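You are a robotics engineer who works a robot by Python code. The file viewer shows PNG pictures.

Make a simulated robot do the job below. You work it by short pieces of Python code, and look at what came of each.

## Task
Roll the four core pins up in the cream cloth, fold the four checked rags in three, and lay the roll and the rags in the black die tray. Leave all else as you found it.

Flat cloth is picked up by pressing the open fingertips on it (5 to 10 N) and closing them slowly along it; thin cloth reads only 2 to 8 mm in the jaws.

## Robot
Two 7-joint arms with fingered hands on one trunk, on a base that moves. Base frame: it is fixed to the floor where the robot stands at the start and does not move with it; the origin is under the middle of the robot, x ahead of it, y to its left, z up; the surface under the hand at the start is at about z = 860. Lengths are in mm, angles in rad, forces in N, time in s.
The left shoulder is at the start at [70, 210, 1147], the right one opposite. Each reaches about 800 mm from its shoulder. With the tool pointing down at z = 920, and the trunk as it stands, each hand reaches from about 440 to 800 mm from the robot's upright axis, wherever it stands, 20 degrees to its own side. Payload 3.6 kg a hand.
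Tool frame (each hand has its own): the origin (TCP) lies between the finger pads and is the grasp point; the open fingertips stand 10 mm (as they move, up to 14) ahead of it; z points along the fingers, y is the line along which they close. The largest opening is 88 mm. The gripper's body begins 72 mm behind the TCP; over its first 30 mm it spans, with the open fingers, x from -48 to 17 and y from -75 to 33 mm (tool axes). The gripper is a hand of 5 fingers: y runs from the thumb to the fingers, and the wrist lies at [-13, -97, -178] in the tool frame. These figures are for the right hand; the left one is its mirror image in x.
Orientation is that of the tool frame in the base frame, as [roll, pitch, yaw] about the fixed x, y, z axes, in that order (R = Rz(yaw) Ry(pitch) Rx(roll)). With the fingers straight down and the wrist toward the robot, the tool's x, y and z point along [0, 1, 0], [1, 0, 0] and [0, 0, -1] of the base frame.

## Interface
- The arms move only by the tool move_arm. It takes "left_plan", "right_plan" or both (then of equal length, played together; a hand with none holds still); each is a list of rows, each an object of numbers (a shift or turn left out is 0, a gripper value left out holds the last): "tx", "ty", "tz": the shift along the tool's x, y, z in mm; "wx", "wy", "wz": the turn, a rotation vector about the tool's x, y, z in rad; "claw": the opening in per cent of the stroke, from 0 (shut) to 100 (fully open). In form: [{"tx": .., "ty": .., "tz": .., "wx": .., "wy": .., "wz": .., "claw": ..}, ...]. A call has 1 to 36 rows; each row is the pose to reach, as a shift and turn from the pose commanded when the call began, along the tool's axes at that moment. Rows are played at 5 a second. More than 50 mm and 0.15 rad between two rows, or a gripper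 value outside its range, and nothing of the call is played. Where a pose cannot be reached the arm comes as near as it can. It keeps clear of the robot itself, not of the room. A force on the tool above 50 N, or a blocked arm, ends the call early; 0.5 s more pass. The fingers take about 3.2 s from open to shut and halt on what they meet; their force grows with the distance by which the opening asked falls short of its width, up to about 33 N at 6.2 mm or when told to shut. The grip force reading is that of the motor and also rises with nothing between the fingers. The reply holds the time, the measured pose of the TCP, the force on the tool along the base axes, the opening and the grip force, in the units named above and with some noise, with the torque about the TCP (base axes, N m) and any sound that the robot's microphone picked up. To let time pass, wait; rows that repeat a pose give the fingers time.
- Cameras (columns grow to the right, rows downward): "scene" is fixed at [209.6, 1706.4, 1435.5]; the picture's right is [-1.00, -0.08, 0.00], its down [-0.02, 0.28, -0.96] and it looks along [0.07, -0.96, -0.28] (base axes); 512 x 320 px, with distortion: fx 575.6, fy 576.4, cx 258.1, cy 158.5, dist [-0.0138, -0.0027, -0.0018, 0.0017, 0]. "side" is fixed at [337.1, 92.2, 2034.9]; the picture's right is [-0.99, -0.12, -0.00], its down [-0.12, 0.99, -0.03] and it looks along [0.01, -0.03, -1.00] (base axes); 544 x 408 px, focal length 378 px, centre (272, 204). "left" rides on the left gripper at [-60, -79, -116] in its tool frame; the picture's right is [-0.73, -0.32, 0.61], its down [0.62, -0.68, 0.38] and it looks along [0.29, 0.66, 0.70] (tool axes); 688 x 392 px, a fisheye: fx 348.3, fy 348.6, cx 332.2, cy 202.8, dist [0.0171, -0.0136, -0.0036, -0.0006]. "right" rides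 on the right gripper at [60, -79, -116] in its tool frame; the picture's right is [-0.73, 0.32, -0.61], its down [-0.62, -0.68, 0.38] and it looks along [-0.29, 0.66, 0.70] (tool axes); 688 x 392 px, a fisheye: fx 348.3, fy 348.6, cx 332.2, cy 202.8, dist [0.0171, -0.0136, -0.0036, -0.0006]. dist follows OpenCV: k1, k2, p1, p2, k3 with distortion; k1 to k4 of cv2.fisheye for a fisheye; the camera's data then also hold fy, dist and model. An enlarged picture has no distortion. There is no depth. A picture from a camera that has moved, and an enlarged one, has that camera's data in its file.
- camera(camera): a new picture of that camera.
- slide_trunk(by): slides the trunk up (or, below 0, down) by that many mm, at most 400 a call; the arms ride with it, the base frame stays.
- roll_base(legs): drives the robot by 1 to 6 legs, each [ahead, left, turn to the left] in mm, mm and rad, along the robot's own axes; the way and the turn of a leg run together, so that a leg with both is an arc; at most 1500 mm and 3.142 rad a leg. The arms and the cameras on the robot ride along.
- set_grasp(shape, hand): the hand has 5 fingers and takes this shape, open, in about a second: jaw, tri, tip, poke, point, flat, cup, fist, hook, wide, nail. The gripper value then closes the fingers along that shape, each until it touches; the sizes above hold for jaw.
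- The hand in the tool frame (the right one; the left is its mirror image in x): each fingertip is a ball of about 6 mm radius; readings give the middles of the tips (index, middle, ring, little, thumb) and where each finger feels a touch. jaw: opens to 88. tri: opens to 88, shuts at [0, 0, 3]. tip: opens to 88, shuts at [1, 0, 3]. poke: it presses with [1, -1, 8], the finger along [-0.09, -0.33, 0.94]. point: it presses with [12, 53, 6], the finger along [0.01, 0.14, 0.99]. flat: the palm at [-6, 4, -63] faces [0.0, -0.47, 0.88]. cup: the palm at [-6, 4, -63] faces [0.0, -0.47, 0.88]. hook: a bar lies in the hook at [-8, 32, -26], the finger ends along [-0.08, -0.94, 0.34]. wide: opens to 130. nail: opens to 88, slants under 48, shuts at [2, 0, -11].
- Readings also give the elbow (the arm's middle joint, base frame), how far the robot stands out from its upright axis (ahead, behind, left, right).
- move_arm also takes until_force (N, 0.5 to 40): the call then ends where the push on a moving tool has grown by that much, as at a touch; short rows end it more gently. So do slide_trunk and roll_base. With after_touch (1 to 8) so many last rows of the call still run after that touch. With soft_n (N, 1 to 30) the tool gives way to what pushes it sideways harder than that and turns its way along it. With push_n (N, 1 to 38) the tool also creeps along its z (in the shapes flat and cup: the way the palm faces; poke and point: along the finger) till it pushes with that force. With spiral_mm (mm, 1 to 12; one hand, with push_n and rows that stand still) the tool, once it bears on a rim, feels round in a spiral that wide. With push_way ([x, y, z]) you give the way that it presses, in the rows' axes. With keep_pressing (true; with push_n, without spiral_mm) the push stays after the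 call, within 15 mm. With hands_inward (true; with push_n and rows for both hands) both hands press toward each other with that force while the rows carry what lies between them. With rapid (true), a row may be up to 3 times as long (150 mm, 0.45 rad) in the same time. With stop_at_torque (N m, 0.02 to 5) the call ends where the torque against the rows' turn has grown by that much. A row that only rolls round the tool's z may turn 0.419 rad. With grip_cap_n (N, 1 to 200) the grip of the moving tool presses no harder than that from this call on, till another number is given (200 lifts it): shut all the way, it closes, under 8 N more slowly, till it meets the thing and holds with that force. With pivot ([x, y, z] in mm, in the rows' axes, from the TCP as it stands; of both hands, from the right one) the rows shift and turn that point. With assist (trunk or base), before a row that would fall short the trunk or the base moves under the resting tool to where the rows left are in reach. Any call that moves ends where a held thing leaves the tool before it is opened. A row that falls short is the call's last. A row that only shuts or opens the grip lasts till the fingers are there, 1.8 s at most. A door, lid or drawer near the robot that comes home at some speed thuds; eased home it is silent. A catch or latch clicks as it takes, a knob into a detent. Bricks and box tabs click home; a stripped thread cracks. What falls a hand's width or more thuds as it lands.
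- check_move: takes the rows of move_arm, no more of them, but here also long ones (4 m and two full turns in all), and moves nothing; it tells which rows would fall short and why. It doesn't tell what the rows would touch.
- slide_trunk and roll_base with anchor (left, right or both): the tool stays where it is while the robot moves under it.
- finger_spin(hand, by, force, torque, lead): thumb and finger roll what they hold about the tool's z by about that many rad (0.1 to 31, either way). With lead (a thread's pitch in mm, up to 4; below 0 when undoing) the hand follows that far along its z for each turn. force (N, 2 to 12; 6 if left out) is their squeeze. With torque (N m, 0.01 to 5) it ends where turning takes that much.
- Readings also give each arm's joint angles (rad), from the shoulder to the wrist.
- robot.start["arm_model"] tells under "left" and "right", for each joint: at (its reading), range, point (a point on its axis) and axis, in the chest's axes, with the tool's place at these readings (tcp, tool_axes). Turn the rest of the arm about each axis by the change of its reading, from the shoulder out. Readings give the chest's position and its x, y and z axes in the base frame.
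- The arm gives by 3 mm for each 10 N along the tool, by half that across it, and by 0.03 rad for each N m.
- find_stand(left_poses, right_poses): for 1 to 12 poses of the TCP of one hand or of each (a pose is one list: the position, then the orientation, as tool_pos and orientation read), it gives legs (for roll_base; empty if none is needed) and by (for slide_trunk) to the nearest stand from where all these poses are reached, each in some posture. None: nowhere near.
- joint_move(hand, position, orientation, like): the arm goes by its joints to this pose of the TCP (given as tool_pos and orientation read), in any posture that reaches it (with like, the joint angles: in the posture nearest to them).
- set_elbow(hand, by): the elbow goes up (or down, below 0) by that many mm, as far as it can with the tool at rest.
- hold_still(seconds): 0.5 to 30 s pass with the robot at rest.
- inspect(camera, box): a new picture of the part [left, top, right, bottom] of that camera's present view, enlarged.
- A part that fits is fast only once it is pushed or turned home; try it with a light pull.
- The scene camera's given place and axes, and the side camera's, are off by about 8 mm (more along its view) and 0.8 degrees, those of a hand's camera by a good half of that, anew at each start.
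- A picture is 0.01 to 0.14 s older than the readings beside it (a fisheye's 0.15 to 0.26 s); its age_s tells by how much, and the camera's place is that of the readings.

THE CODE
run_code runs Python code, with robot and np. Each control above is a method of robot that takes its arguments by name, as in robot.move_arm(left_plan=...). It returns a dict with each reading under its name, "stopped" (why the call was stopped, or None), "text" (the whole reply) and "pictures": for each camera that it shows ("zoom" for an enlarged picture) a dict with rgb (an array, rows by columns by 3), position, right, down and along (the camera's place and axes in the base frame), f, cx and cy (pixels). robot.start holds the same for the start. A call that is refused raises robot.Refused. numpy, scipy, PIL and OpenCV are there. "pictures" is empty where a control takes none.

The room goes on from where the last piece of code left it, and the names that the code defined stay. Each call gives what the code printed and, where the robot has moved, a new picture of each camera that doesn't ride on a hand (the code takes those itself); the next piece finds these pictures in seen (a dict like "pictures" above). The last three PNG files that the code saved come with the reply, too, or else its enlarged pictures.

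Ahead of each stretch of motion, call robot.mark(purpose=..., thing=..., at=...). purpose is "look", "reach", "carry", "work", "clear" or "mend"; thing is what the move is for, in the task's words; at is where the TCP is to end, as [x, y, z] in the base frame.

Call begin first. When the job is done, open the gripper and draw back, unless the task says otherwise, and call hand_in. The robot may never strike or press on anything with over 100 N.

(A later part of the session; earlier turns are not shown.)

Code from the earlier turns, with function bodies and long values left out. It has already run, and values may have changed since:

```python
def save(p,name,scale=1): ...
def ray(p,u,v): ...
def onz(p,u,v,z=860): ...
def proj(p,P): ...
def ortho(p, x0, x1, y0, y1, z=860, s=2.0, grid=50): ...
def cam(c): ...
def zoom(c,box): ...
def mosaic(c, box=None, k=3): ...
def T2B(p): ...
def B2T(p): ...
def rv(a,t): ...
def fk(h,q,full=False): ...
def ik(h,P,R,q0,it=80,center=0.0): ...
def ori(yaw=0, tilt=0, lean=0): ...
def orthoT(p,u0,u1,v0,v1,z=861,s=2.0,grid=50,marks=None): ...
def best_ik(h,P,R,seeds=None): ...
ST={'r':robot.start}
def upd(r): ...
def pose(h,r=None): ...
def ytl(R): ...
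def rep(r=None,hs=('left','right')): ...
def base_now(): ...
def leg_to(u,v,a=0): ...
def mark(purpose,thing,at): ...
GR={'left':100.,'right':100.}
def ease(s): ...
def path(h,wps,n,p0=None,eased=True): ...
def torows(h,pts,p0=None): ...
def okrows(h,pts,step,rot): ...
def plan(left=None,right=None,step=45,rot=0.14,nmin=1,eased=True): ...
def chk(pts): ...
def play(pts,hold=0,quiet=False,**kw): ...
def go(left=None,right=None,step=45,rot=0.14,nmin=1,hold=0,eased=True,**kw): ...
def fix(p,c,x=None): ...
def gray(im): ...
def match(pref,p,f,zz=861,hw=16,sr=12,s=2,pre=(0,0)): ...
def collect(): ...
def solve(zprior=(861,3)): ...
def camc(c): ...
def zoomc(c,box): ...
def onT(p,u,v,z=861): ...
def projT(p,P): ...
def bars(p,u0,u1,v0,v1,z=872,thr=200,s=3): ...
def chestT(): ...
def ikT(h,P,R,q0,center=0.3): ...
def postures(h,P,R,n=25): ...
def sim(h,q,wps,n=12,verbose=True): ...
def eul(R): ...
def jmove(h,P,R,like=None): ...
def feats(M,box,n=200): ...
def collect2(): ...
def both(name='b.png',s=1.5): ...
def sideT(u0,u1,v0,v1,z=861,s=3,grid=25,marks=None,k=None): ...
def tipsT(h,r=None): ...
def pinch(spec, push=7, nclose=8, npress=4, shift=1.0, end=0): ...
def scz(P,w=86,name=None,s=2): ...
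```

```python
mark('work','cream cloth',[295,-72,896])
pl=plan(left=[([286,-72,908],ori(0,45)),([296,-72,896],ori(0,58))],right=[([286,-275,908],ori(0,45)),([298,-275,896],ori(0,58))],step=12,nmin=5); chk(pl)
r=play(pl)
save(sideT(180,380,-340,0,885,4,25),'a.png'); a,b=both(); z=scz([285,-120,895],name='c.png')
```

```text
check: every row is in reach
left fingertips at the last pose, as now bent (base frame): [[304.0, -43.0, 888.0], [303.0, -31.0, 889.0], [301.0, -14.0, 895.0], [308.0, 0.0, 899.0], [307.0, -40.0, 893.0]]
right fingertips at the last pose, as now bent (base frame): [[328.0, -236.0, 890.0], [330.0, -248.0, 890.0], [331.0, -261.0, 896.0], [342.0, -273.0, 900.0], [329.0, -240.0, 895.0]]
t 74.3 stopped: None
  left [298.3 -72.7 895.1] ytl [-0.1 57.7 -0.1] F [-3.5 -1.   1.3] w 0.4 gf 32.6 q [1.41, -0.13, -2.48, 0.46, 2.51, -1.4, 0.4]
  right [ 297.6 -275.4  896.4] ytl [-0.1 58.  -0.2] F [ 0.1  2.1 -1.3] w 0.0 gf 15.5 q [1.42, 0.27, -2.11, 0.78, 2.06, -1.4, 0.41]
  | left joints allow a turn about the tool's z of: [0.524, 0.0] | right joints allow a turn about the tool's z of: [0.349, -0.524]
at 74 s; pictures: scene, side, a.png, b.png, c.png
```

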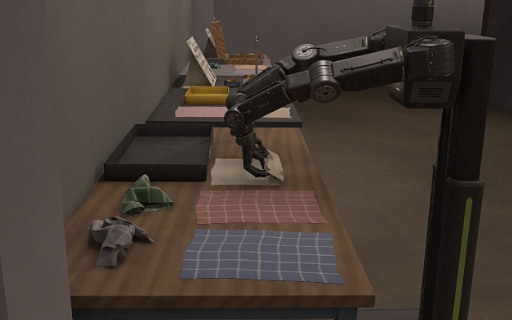

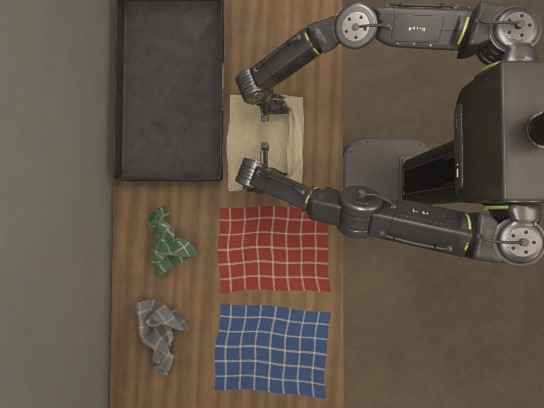

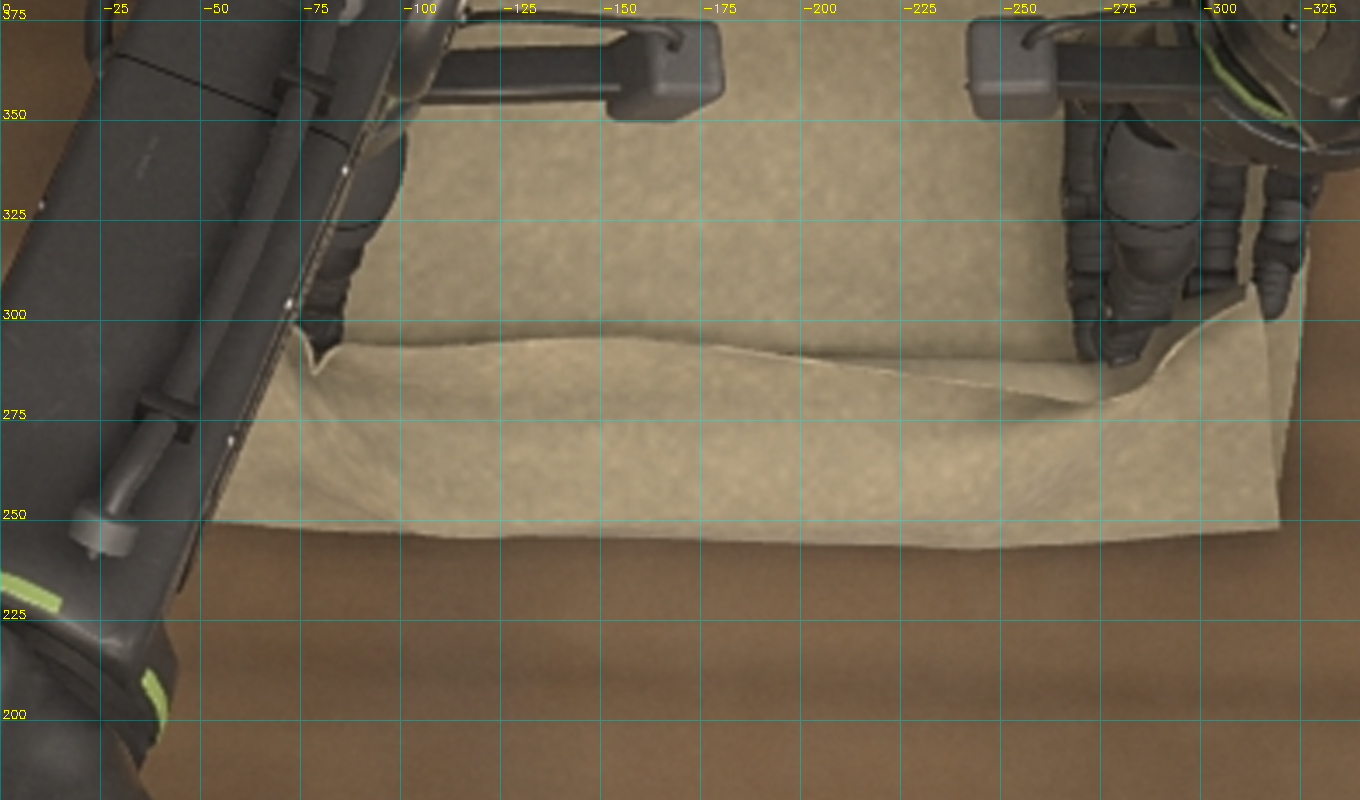

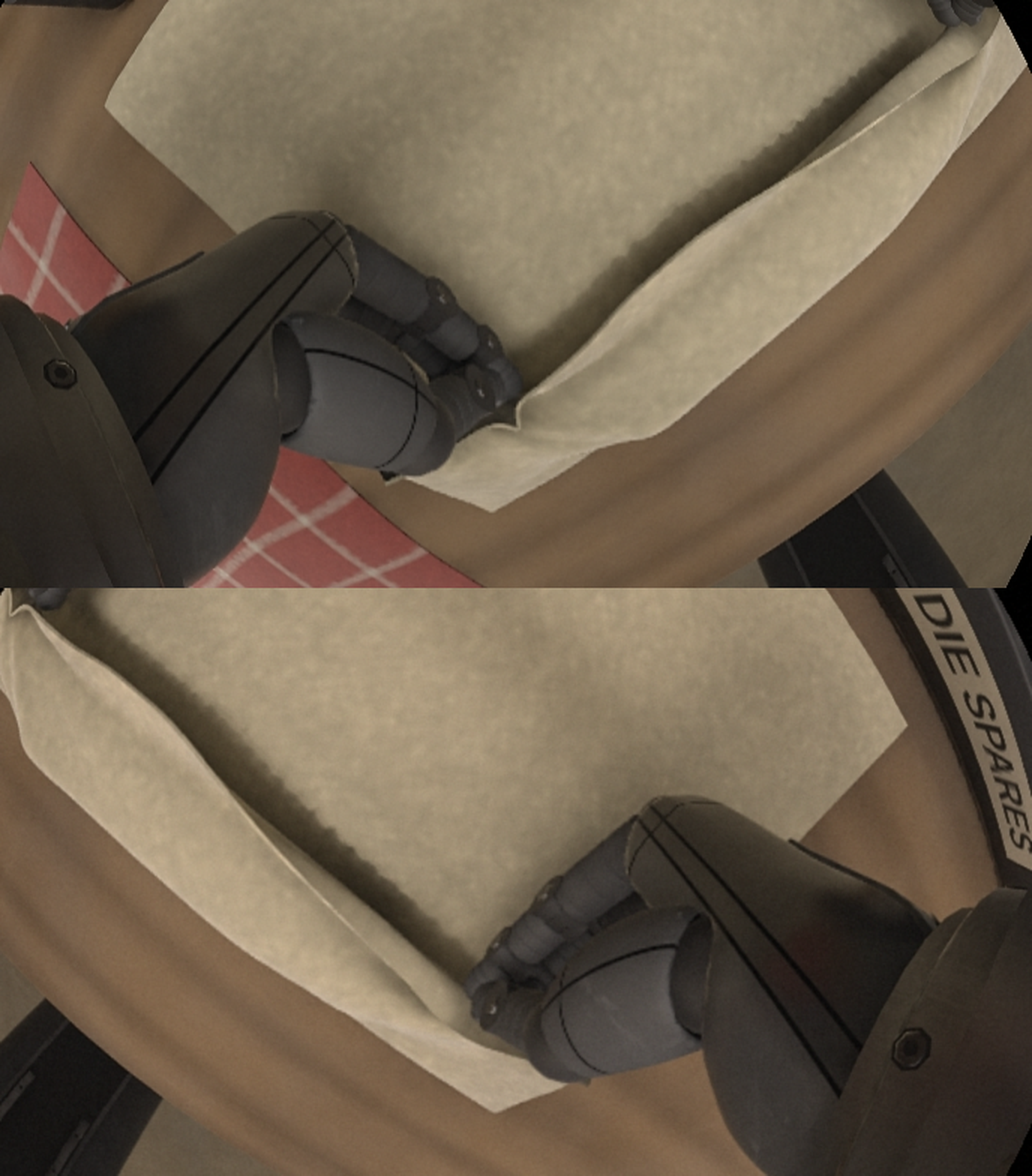

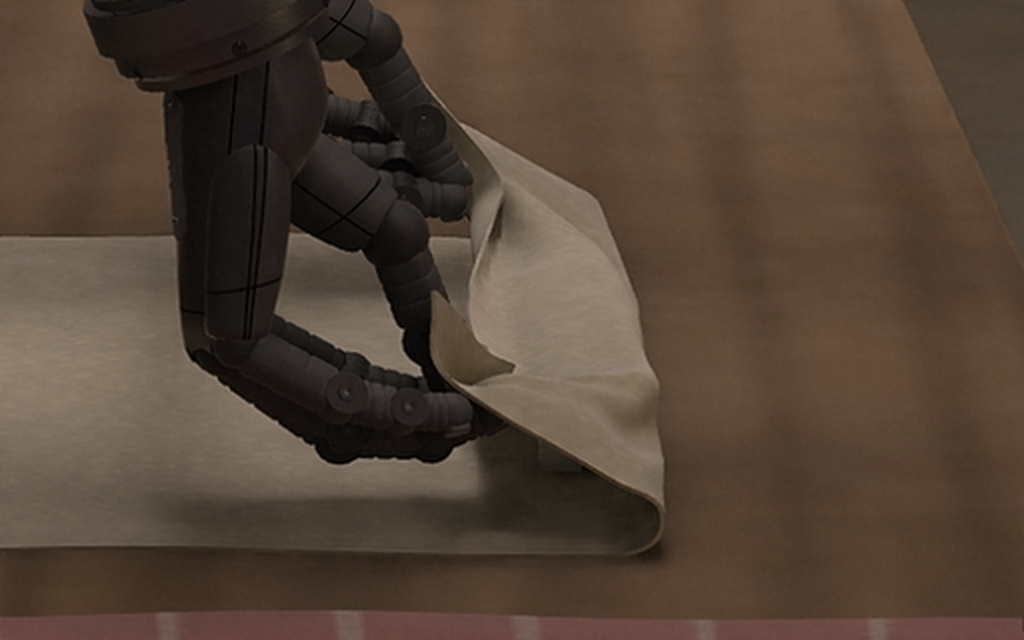

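```python
mark('clear','cream cloth',[340,-72,905])
go(left=[([301,-72,889],ori(0,52))],right=[([302,-275,889],ori(0,52))],nmin=2,quiet=True)
go(left=[([302,-72,890],ori(0,51),16)],right=[([303,-275,890],ori(0,51),16)],nmin=2,hold=1,quiet=True)
r=go(left=[([322,-72,890],ori(0,44),18),([350,-72,905],ori(0,30),30)],right=[([323,-275,890],ori(0,44),18),([350,-275,905],ori(0,30),30)],step=16,nmin=5,hold=2)
save(sideT(180,380,-340,0,880,4,25),'a.png'); a,b=both(); z=scz([285,-120,885],name='c.png')
```

```text
t 78.7 stopped: None
  left [349.2 -71.8 905.4] ytl [-0.1 29.8 -0.3] F [-2.  -0.3  1.3] w 25.9 gf 0.1 q [1.59, 0.12, -2.24, 1.07, 1.84, -0.92, 0.9]
  right [ 350.  -274.8  905.4] ytl [ 0.1 29.9 -0.2] F [-0.5  1.1  0.3] w 27.3 gf 0.0 q [1.6, 0.43, -2.2, 1.22, 1.74, -0.92, 0.76]
  | left_mean force: [-1.86, -0.23, 1.3] | right_mean force: [-0.17, 1.06, -0.46] | left joints allow a turn about the tool's z of: [1.047, -0.698] | right joints allow a turn about the tool's z of: [1.047, -1.047]
at 79 s; pictures: scene, side, a.png, b.png, c.png
```

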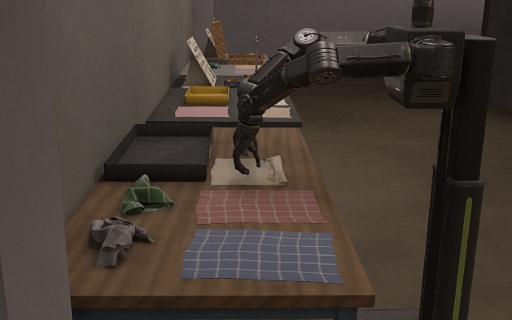

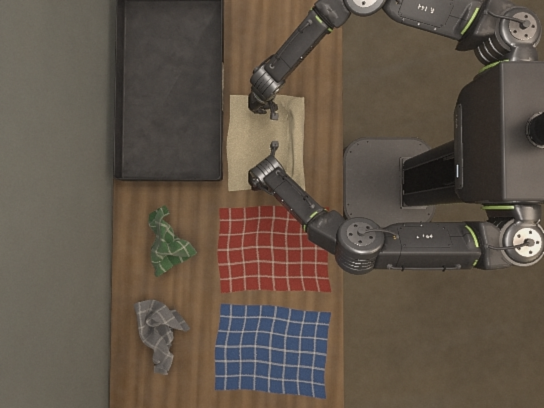

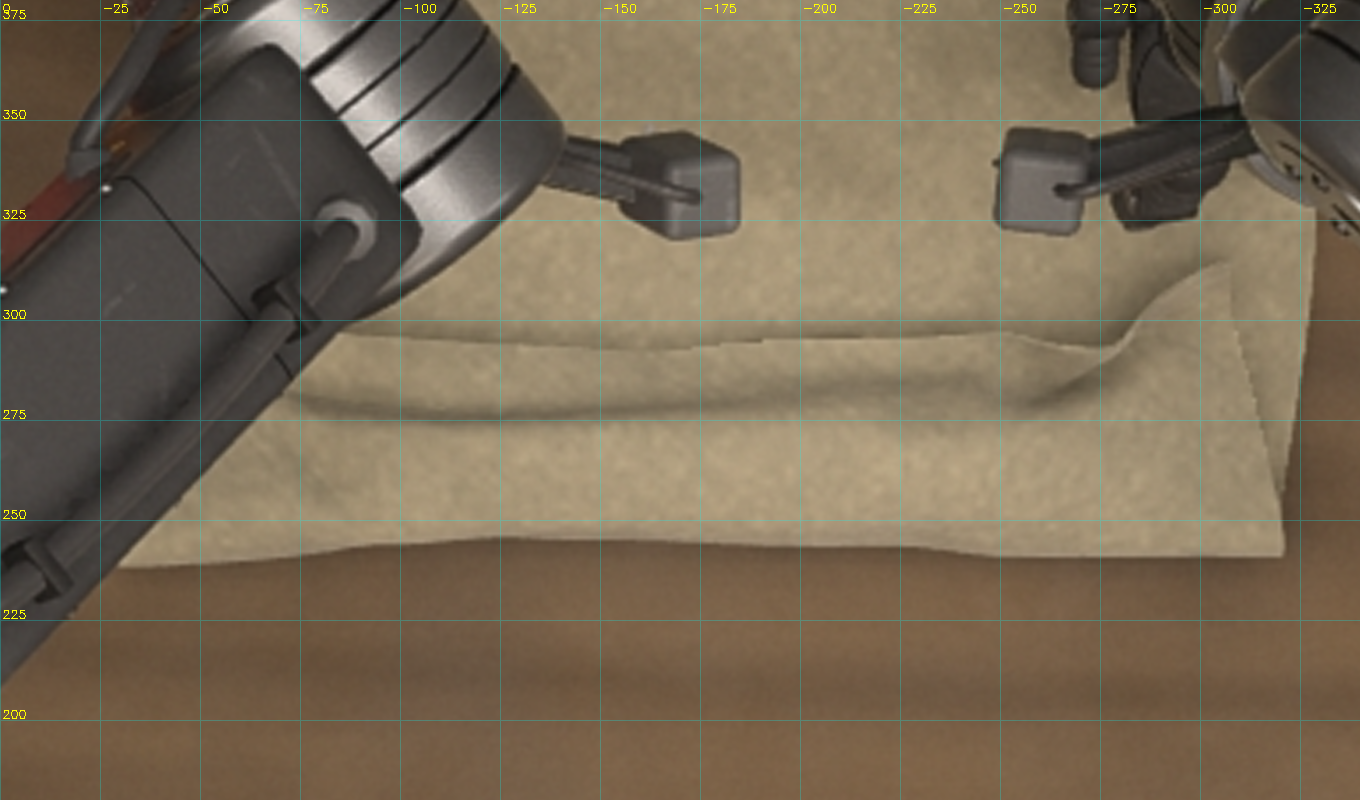

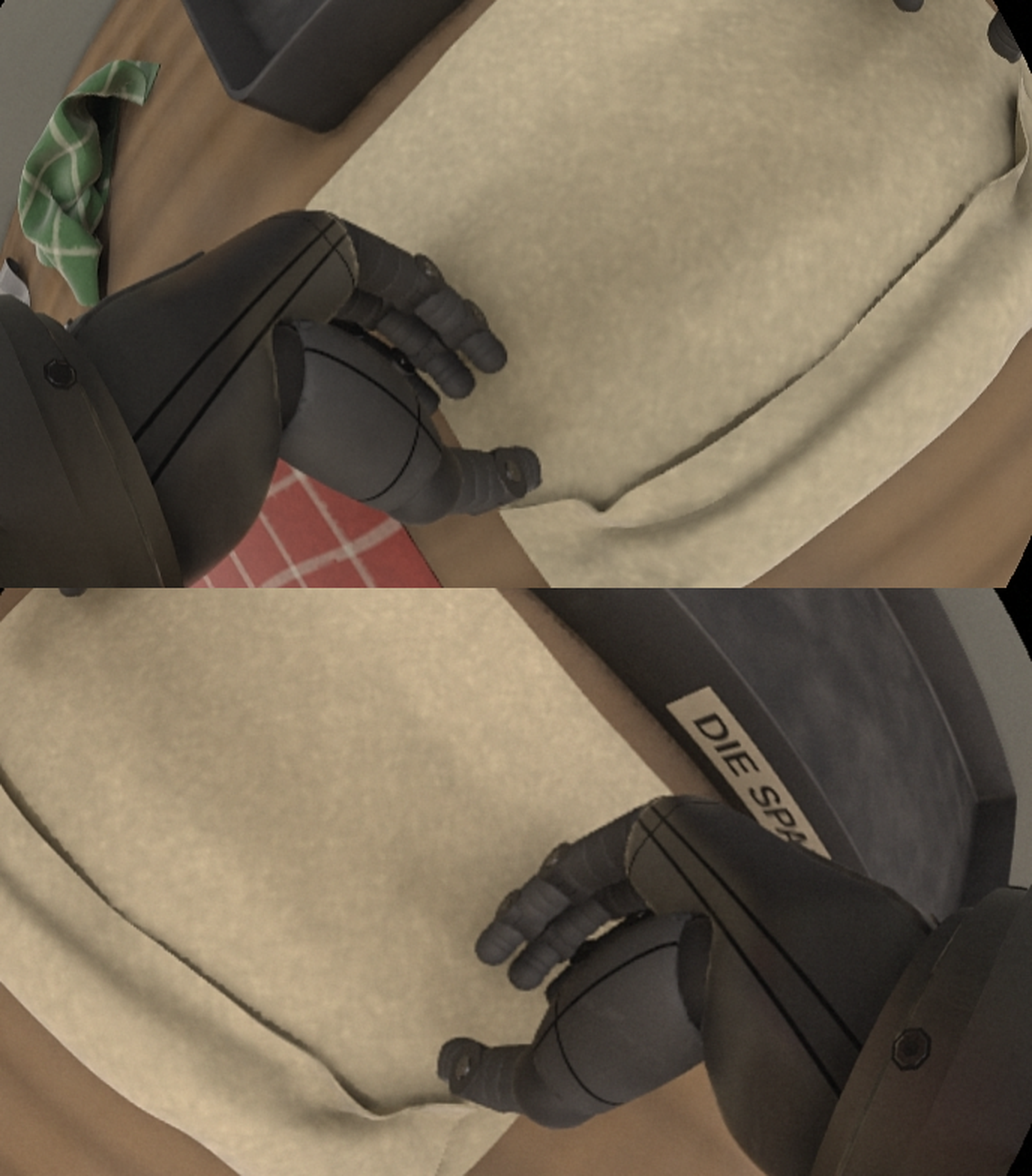

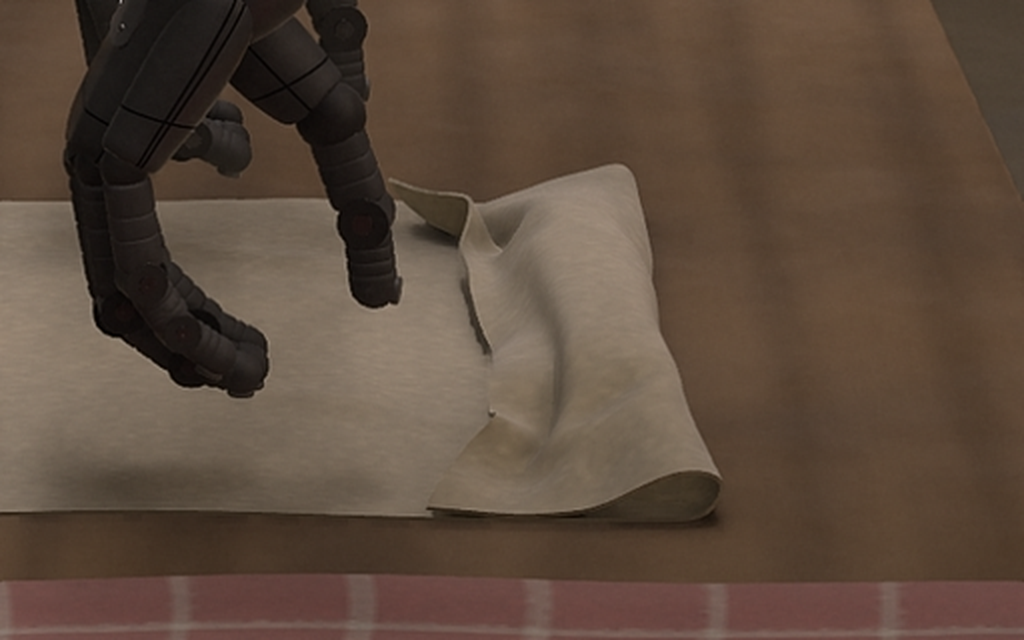

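```python
mark('reach','cream cloth',[444,-72,872])
pl=plan(left=[([415,-72,900],ori(0,8),34),([444,-72,876],ori(0,-1),34)],right=[([415,-275,900],ori(0,8),34),([442,-275,876],ori(0,-1),34)],step=25); chk(pl)
r=play(pl,hold=1); print(tipsT('left'),tipsT('right'))
a,b=both(); z=scz([460,-120,895],name='c.png')
save(np.hstack([orthoT(a,380,520,-140,0,861.5,4,10),orthoT(b,380,520,-340,-200,861.5,4,10)]),'a.png')
```

```text
check: every row is in reach
left fingertips at the last pose, as now bent (base frame): [[469.0, -23.0, 873.0], [467.0, -8.0, 873.0], [466.0, 6.0, 876.0], [466.0, 19.0, 887.0], [429.0, -22.0, 872.0]]
right fingertips at the last pose, as now bent (base frame): [[490.0, -214.0, 873.0], [491.0, -228.0, 873.0], [493.0, -242.0, 876.0], [496.0, -254.0, 886.0], [452.0, -224.0, 873.0]]
t 80.4 stopped: None
  left [444.4 -71.6 876.2] ytl [ 0.  -0.8 -0.1] F [-0.5 -0.2  0.3] w 29.2 gf 0.1 q [1.41, 0.12, -2.12, 0.98, 0.98, -0.7, 1.38]
  right [ 441.6 -274.4  876. ] ytl [ 0.  -1.   0.1] F [-0.2 -0.1 -0.3] w 31.0 gf 0.1 q [1.46, 0.42, -2.15, 1.17, 0.91, -0.59, 1.35]
  | left joints allow a turn about the tool's z of: [0.349, -0.698] | right joints allow a turn about the tool's z of: [1.222, -0.349]
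[[465.1 -76.5 872.9]
 [465.  -63.  873.5]
 [465.7 -48.1 876.2]
 [467.4 -35.1 887.6]
 [423.9 -72.1 873.1]] [[ 461.8 -269.1  873.8]
 [ 462.8 -284.   873. ]
 [ 462.2 -297.2  876.1]
 [ 464.7 -311.5  885.9]
 [ 419.9 -274.1  873.5]]
at 80 s; pictures: scene, side, b.png, c.png, a.png
```

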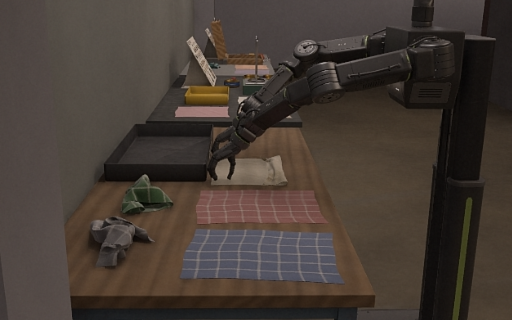

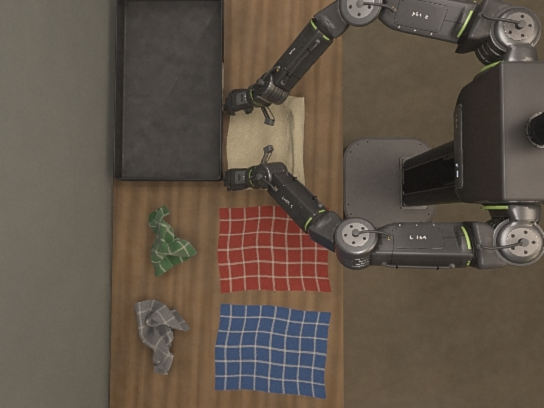

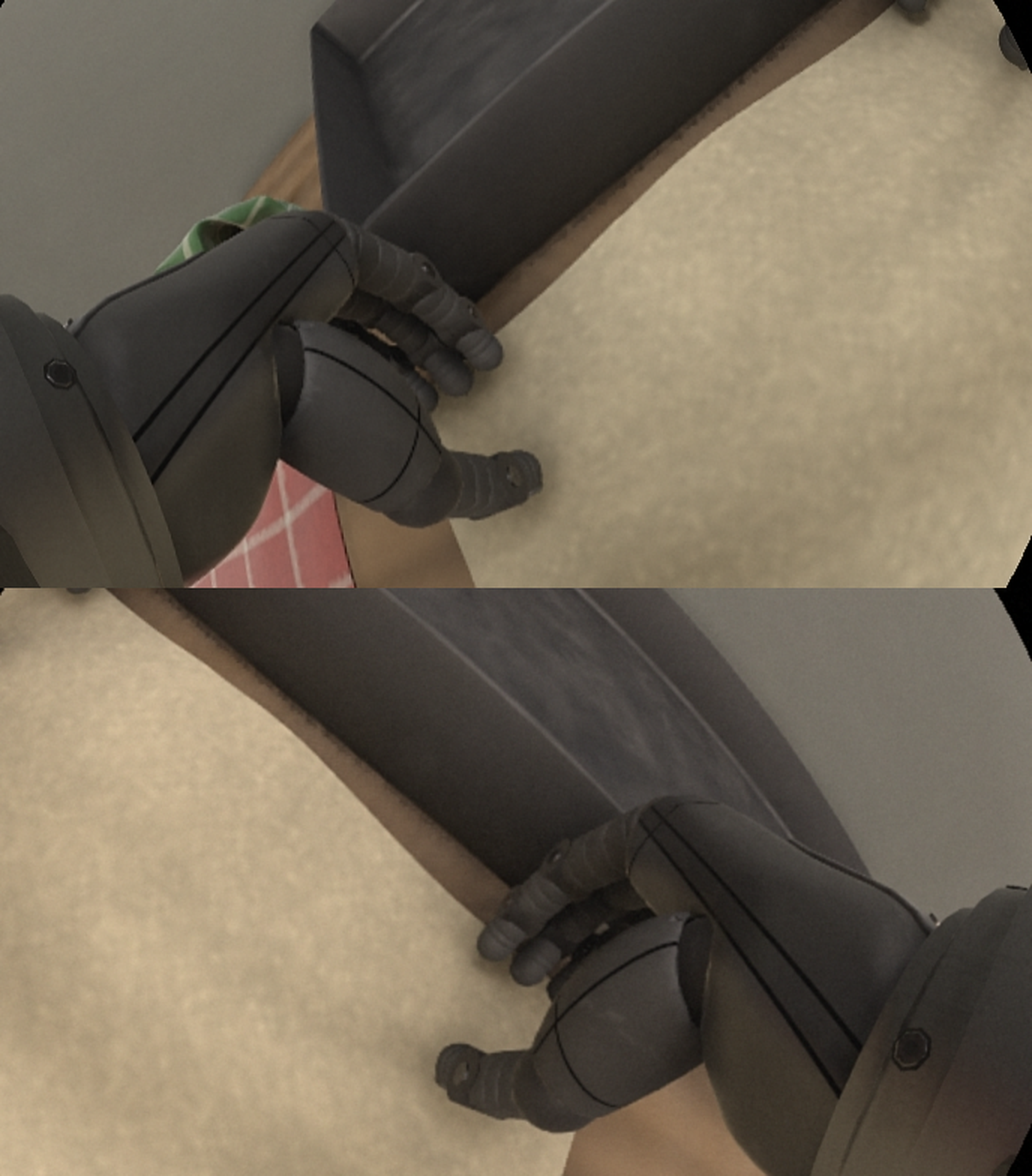

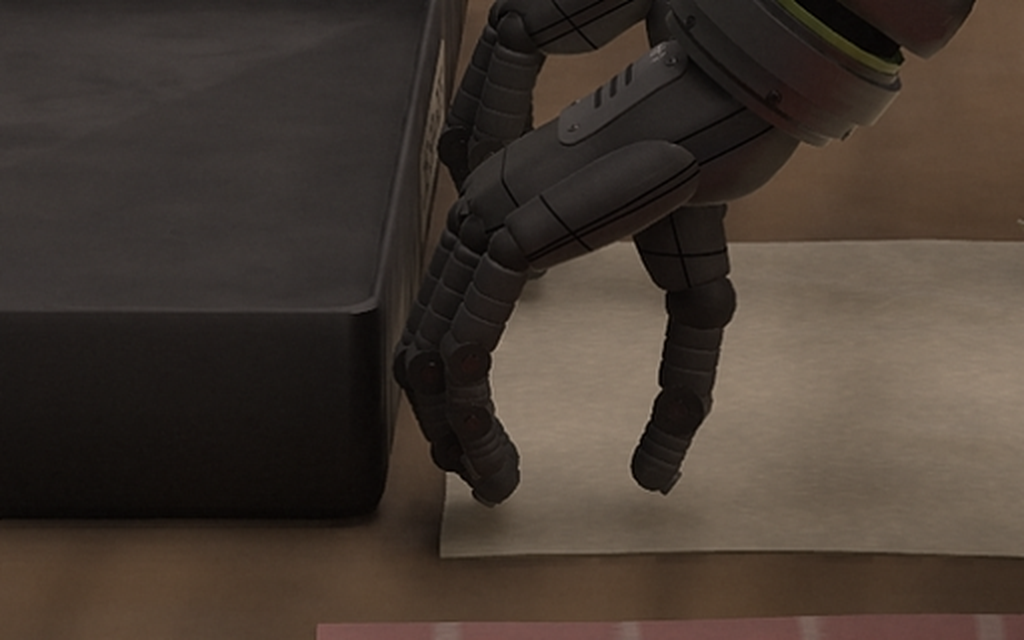

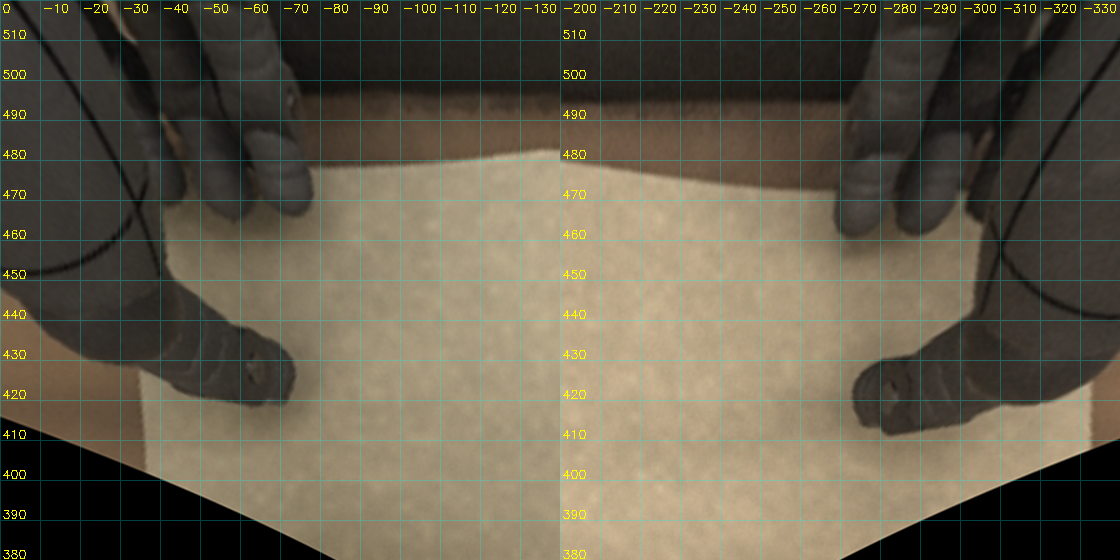

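```python
_pose=pose
def pose(h,r=None):
    p,R=_pose(h,r); r=r or ST['r']; fz=r[h+'_wrist_force'][2]
    if fz>3: p=p-np.array([0,0,0.4*fz])
    return p,R
def tipsT(h,r=None):
    r=r or ST['r']; p,R=_pose(h,r); return p+np.array(r[h+'_fingertips'])@R.T
r=pinch({'left':([445,-72,872],ori(0,-1)),'right':([442,-275,872],ori(0,-1))},shift=-0.6,npress=3,nclose=7)
z=scz([440,-120,895],name='a.png')
mark('work','cream cloth',[360,-72,960])
r=go(left=[([425,-72,900],ori(0,-2)),([360,-72,958],ori(0,-6))],right=[([422,-275,900],ori(0,-2)),([358,-275,958],ori(0,-6))],step=25,nmin=5)
a,b=both(); z=scz([350,-120,915],110,name='c.png')
```

```text
t 82.2 stopped: stopped in row 7 (left hand): the held thing left the tool; the commanded pose is now the measured one
  left [443.  -72.8 868.1] ytl [ 0.  -1.2 -0.1] F [-0.1 -0.6  0.8] w 8.2 gf 28.8 q [1.39, 0.11, -2.12, 0.96, 0.95, -0.7, 1.4]
  right [ 440.5 -274.2  868.4] ytl [-0.1 -1.   0.2] F [-0.4  0.2  2.2] w 12.2 gf 15.2 q [1.44, 0.41, -2.15, 1.15, 0.89, -0.58, 1.35]
  | left joints allow a turn about the tool's z of: [0.349, -0.698] | right joints allow a turn about the tool's z of: [1.222, -0.349] | stopped in row 7 (left hand): the held thing left the tool; the commanded pose is now the measured one
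t 85.4 stopped: None
  left [359.  -71.5 957.7] ytl [ 0.1 -6.1 -0.2] F [-0.1  0.1  0.1] w 12.2 gf 0.1 q [1.57, 0.38, -2.03, 1.68, 0.66, -1.08, 1.73]
  right [ 357.7 -275.8  957.1] ytl [-0.2 -6.1  0. ] F [ 0.5  0.5 -0.3] w 12.2 gf 0.1 q [1.62, 0.71, -2.1, 1.82, 0.59, -0.92, 1.63]
  | left joints allow a turn about the tool's z of: [0.873, -1.571] | right joints allow a turn about the tool's z of: [1.92, -0.698]
at 85 s; pictures: scene, side, a.png, b.png, c.png
```

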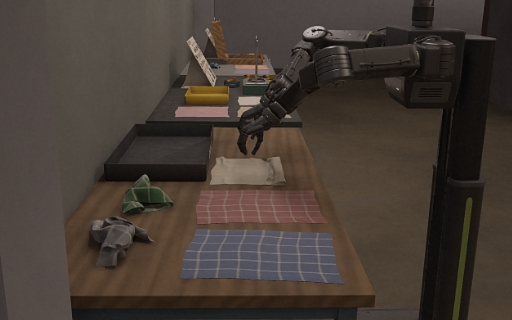

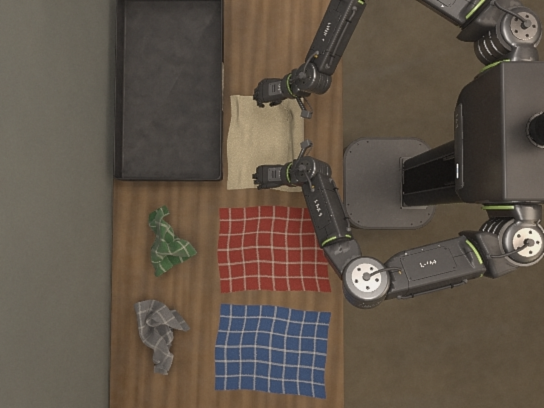

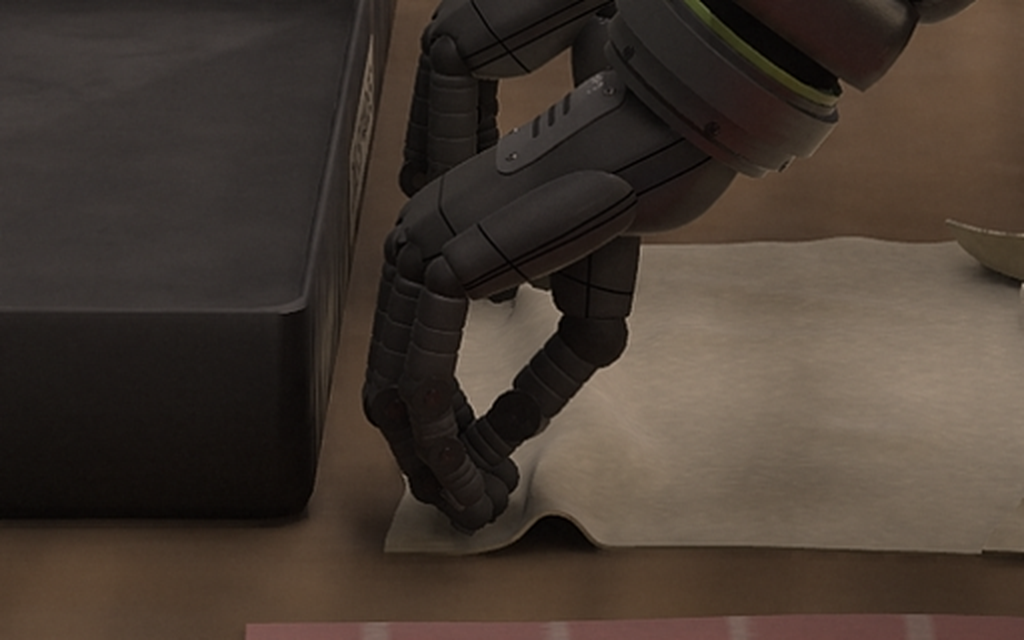

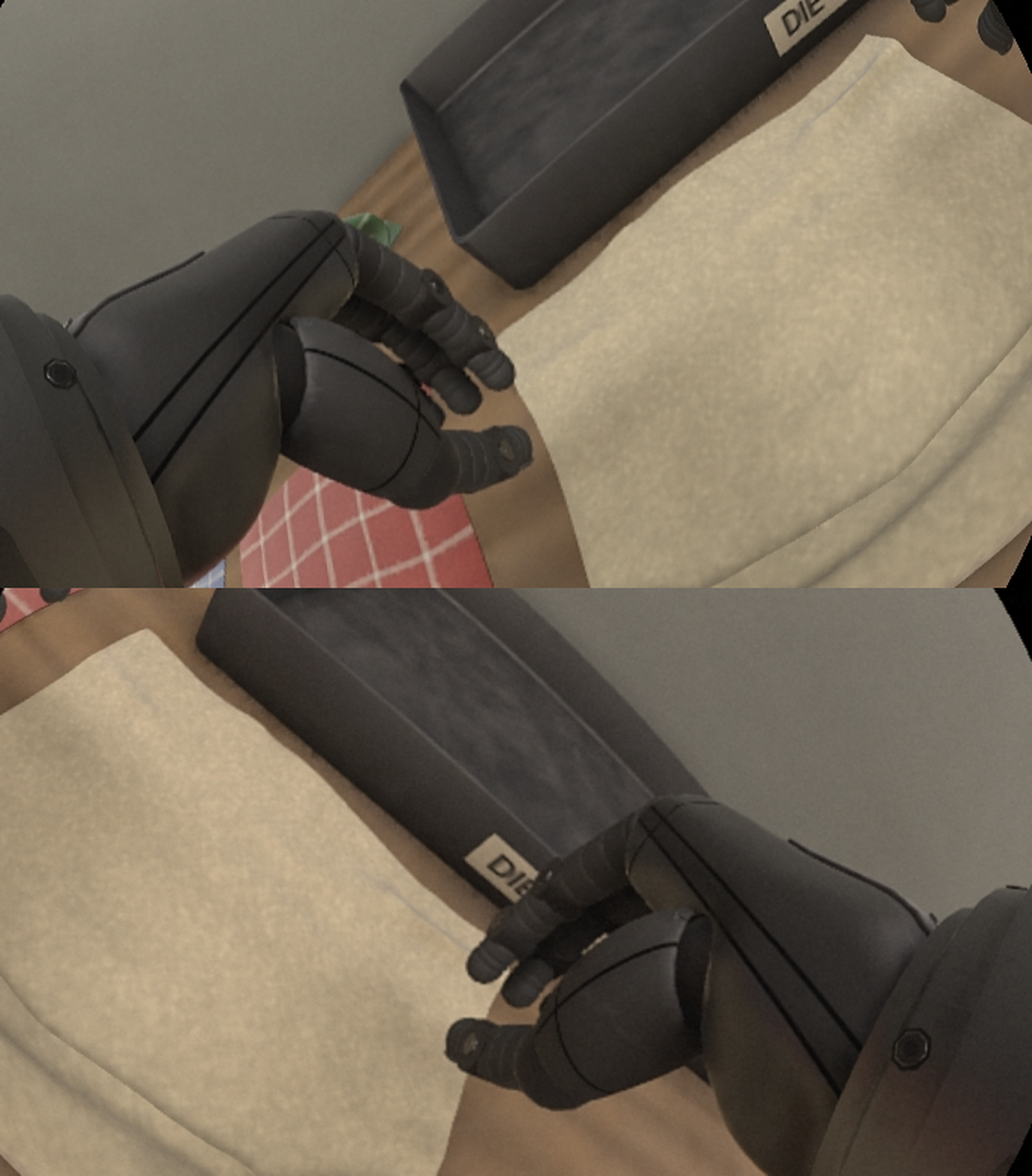

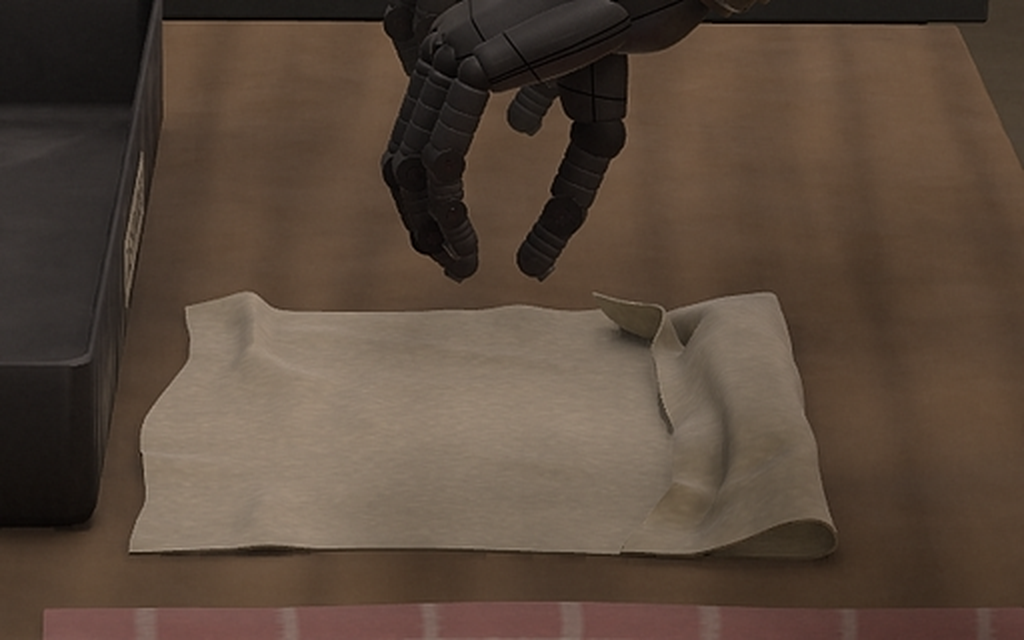

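```python
def pinch(spec,push=7,nclose=6,npress=3,shift=0.0,end=0):
    pts={}
    for h,(P,R) in spec.items():
        P=np.array(P,float); c0=GR[h]; sh=shift[h] if isinstance(shift,dict) else shift
        y=R[:,1].copy(); y[2]=0; y/=np.linalg.norm(y)
        rows=[(P,R,c0)]*npress
        for k in range(1,nclose+1):
            c=c0+(end-c0)*k/nclose
            rows.append((P+y*sh*(c0-max(c,3))*0.88/2,R,c))
        pts[h]=rows
    r=play(pts,hold=2,push_n=push)
    for i in range(2):
        if r['stopped'] is None: break
        r=upd(robot.move_arm(**{h+'_plan':[{'claw':end}]*3 for h in spec},push_n=push)); rep(r,tuple(spec))
    return r
mark('mend','cream cloth',[444,-72,872])
r=go(left=[([425,-72,905],ori(0,-2),34),([444,-72,875],ori(0,-1),34)],right=[([420,-275,905],ori(0,-2),34),([440,-275,875],ori(0,-1),34)],step=30,hold=1)
a,b=both()
save(np.hstack([orthoT(a,380,520,-140,0,861.5,4,10),orthoT(b,380,520,-340,-200,861.5,4,10)]),'a.png')
```

```text
t 87.0 stopped: None
  left [444.2 -72.2 875.1] ytl [ 0.  -1.2  0.2] F [-0.7  0.3  0.4] w 29.5 gf 0.0 q [1.37, 0.14, -2.02, 0.98, 0.9, -0.74, 1.35]
  right [ 441.  -274.   874.8] ytl [ 0.3 -1.   0. ] F [ 0.9  0.9 -0.3] w 30.6 gf 0.0 q [1.45, 0.42, -2.13, 1.17, 0.9, -0.59, 1.33]
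  | left joints allow a turn about the tool's z of: [0.349, -0.698] | right joints allow a turn about the tool's z of: [1.222, -0.349]
at 87 s; pictures: scene, side, b.png, a.png
```

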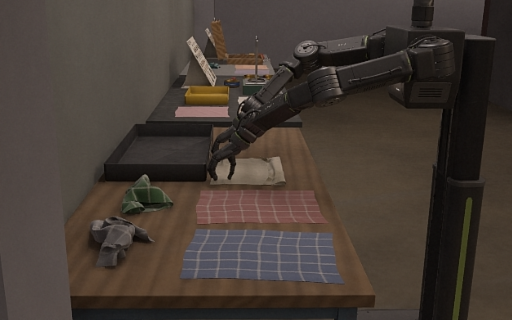

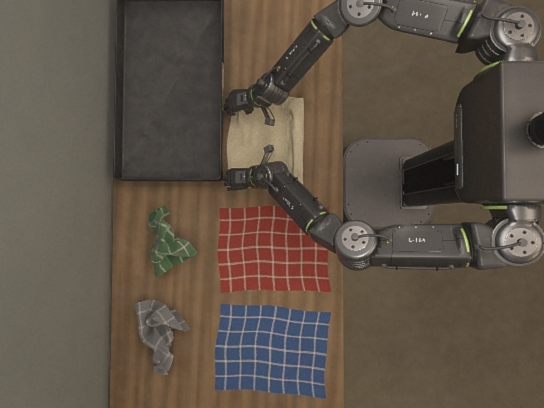

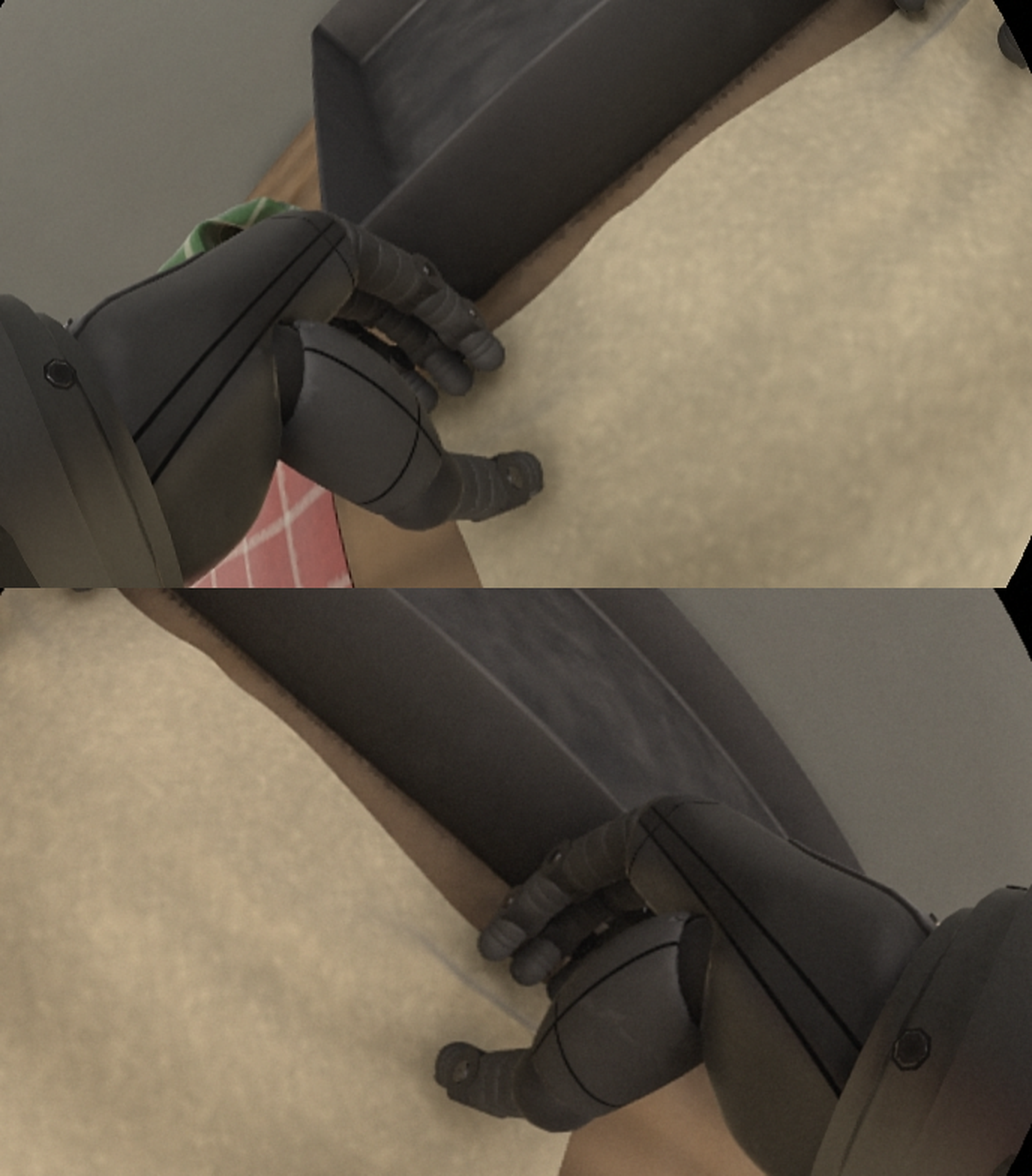

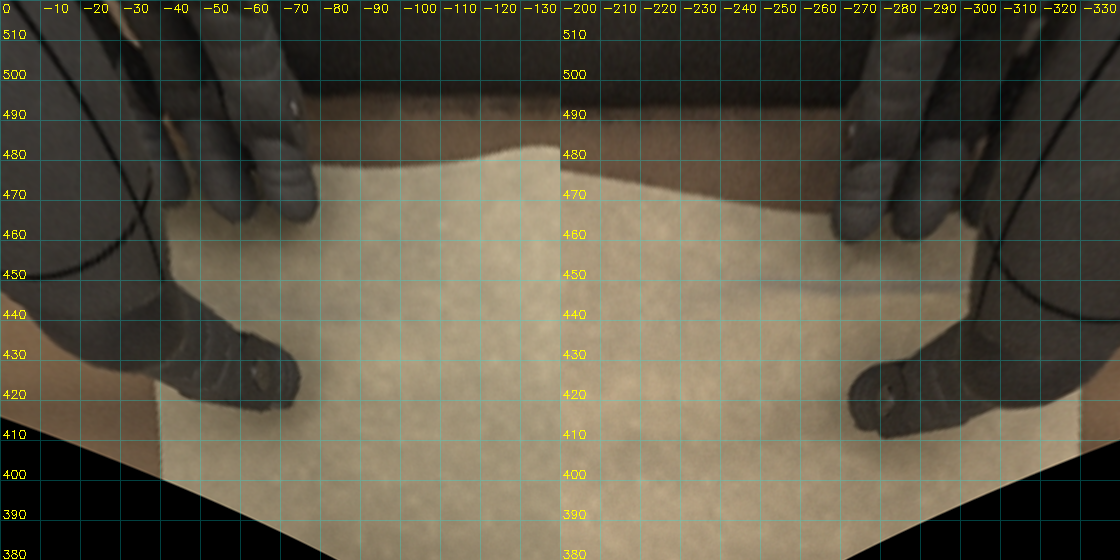

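```python
r=pinch({'left':([445,-72,872],ori(0,-1)),'right':([438,-275,872],ori(0,-1))},shift=0,npress=4,nclose=6)
print(tipsT('left'),tipsT('right'))
a,b=both(); z=scz([440,-120,895],name='c.png')
```

```text
t 89.0 stopped: stopped in row 6 (left hand): the held thing left the tool; the commanded pose is now the measured one
  left [444.8 -72.9 867.6] ytl [ 0.  -0.8 -0.3] F [-1.5  0.1  7. ] w 17.6 gf 0.1 q [1.35, 0.13, -2.01, 0.94, 0.92, -0.73, 1.32]
  right [ 437.7 -275.3  868.6] ytl [-0.2 -1.   0.1] F [0.3 0.6 1.1] w 13.0 gf 14.1 q [1.43, 0.42, -2.13, 1.16, 0.88, -0.59, 1.35]
  | left_mean force: [-0.57, 0.54, 5.3] | right_mean force: [0.29, 0.28, 5.75] | left joints allow a turn about the tool's z of: [0.349, -0.698] | right joints allow a turn about the tool's z of: [1.222, -0.349] | stopped in row 6 (left hand): the held thing left the tool; the commanded pose is now the measured one
t 91.8 stopped: None
  left [444.9 -72.3 867.9] ytl [ 0.  -0.7 -0.3] F [ 0.4 -0.8  4.7] w 0.0 gf 32.7 q [1.35, 0.13, -2.01, 0.93, 0.93, -0.73, 1.31]
  right [ 438.6 -274.5  865.9] ytl [-0.2 -1.1  0.1] F [-0.1  0.9  7.6] w 2.5 gf 15.0 q [1.43, 0.42, -2.12, 1.15, 0.88, -0.59, 1.35]
  | left_mean force: [-0.62, -1.08, 5.16] | right_mean force: [0.39, 0.93, 7.18] | left joints allow a turn about the tool's z of: [0.349, -0.698] | right joints allow a turn about the tool's z of: [1.222, -0.349]
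[[443.3 -76.5 867.7]
 [442.  -63.4 867. ]
 [443.6 -49.1 870. ]
 [444.3 -35.8 879.7]
 [450.9 -70.6 869.7]] [[ 443.8 -268.7  867.1]
 [ 444.8 -284.4  866.6]
 [ 440.3 -297.8  868.3]
 [ 442.4 -310.7  878.9]
 [ 439.7 -276.1  870.4]]
at 92 s; pictures: scene, side, b.png, c.png
```

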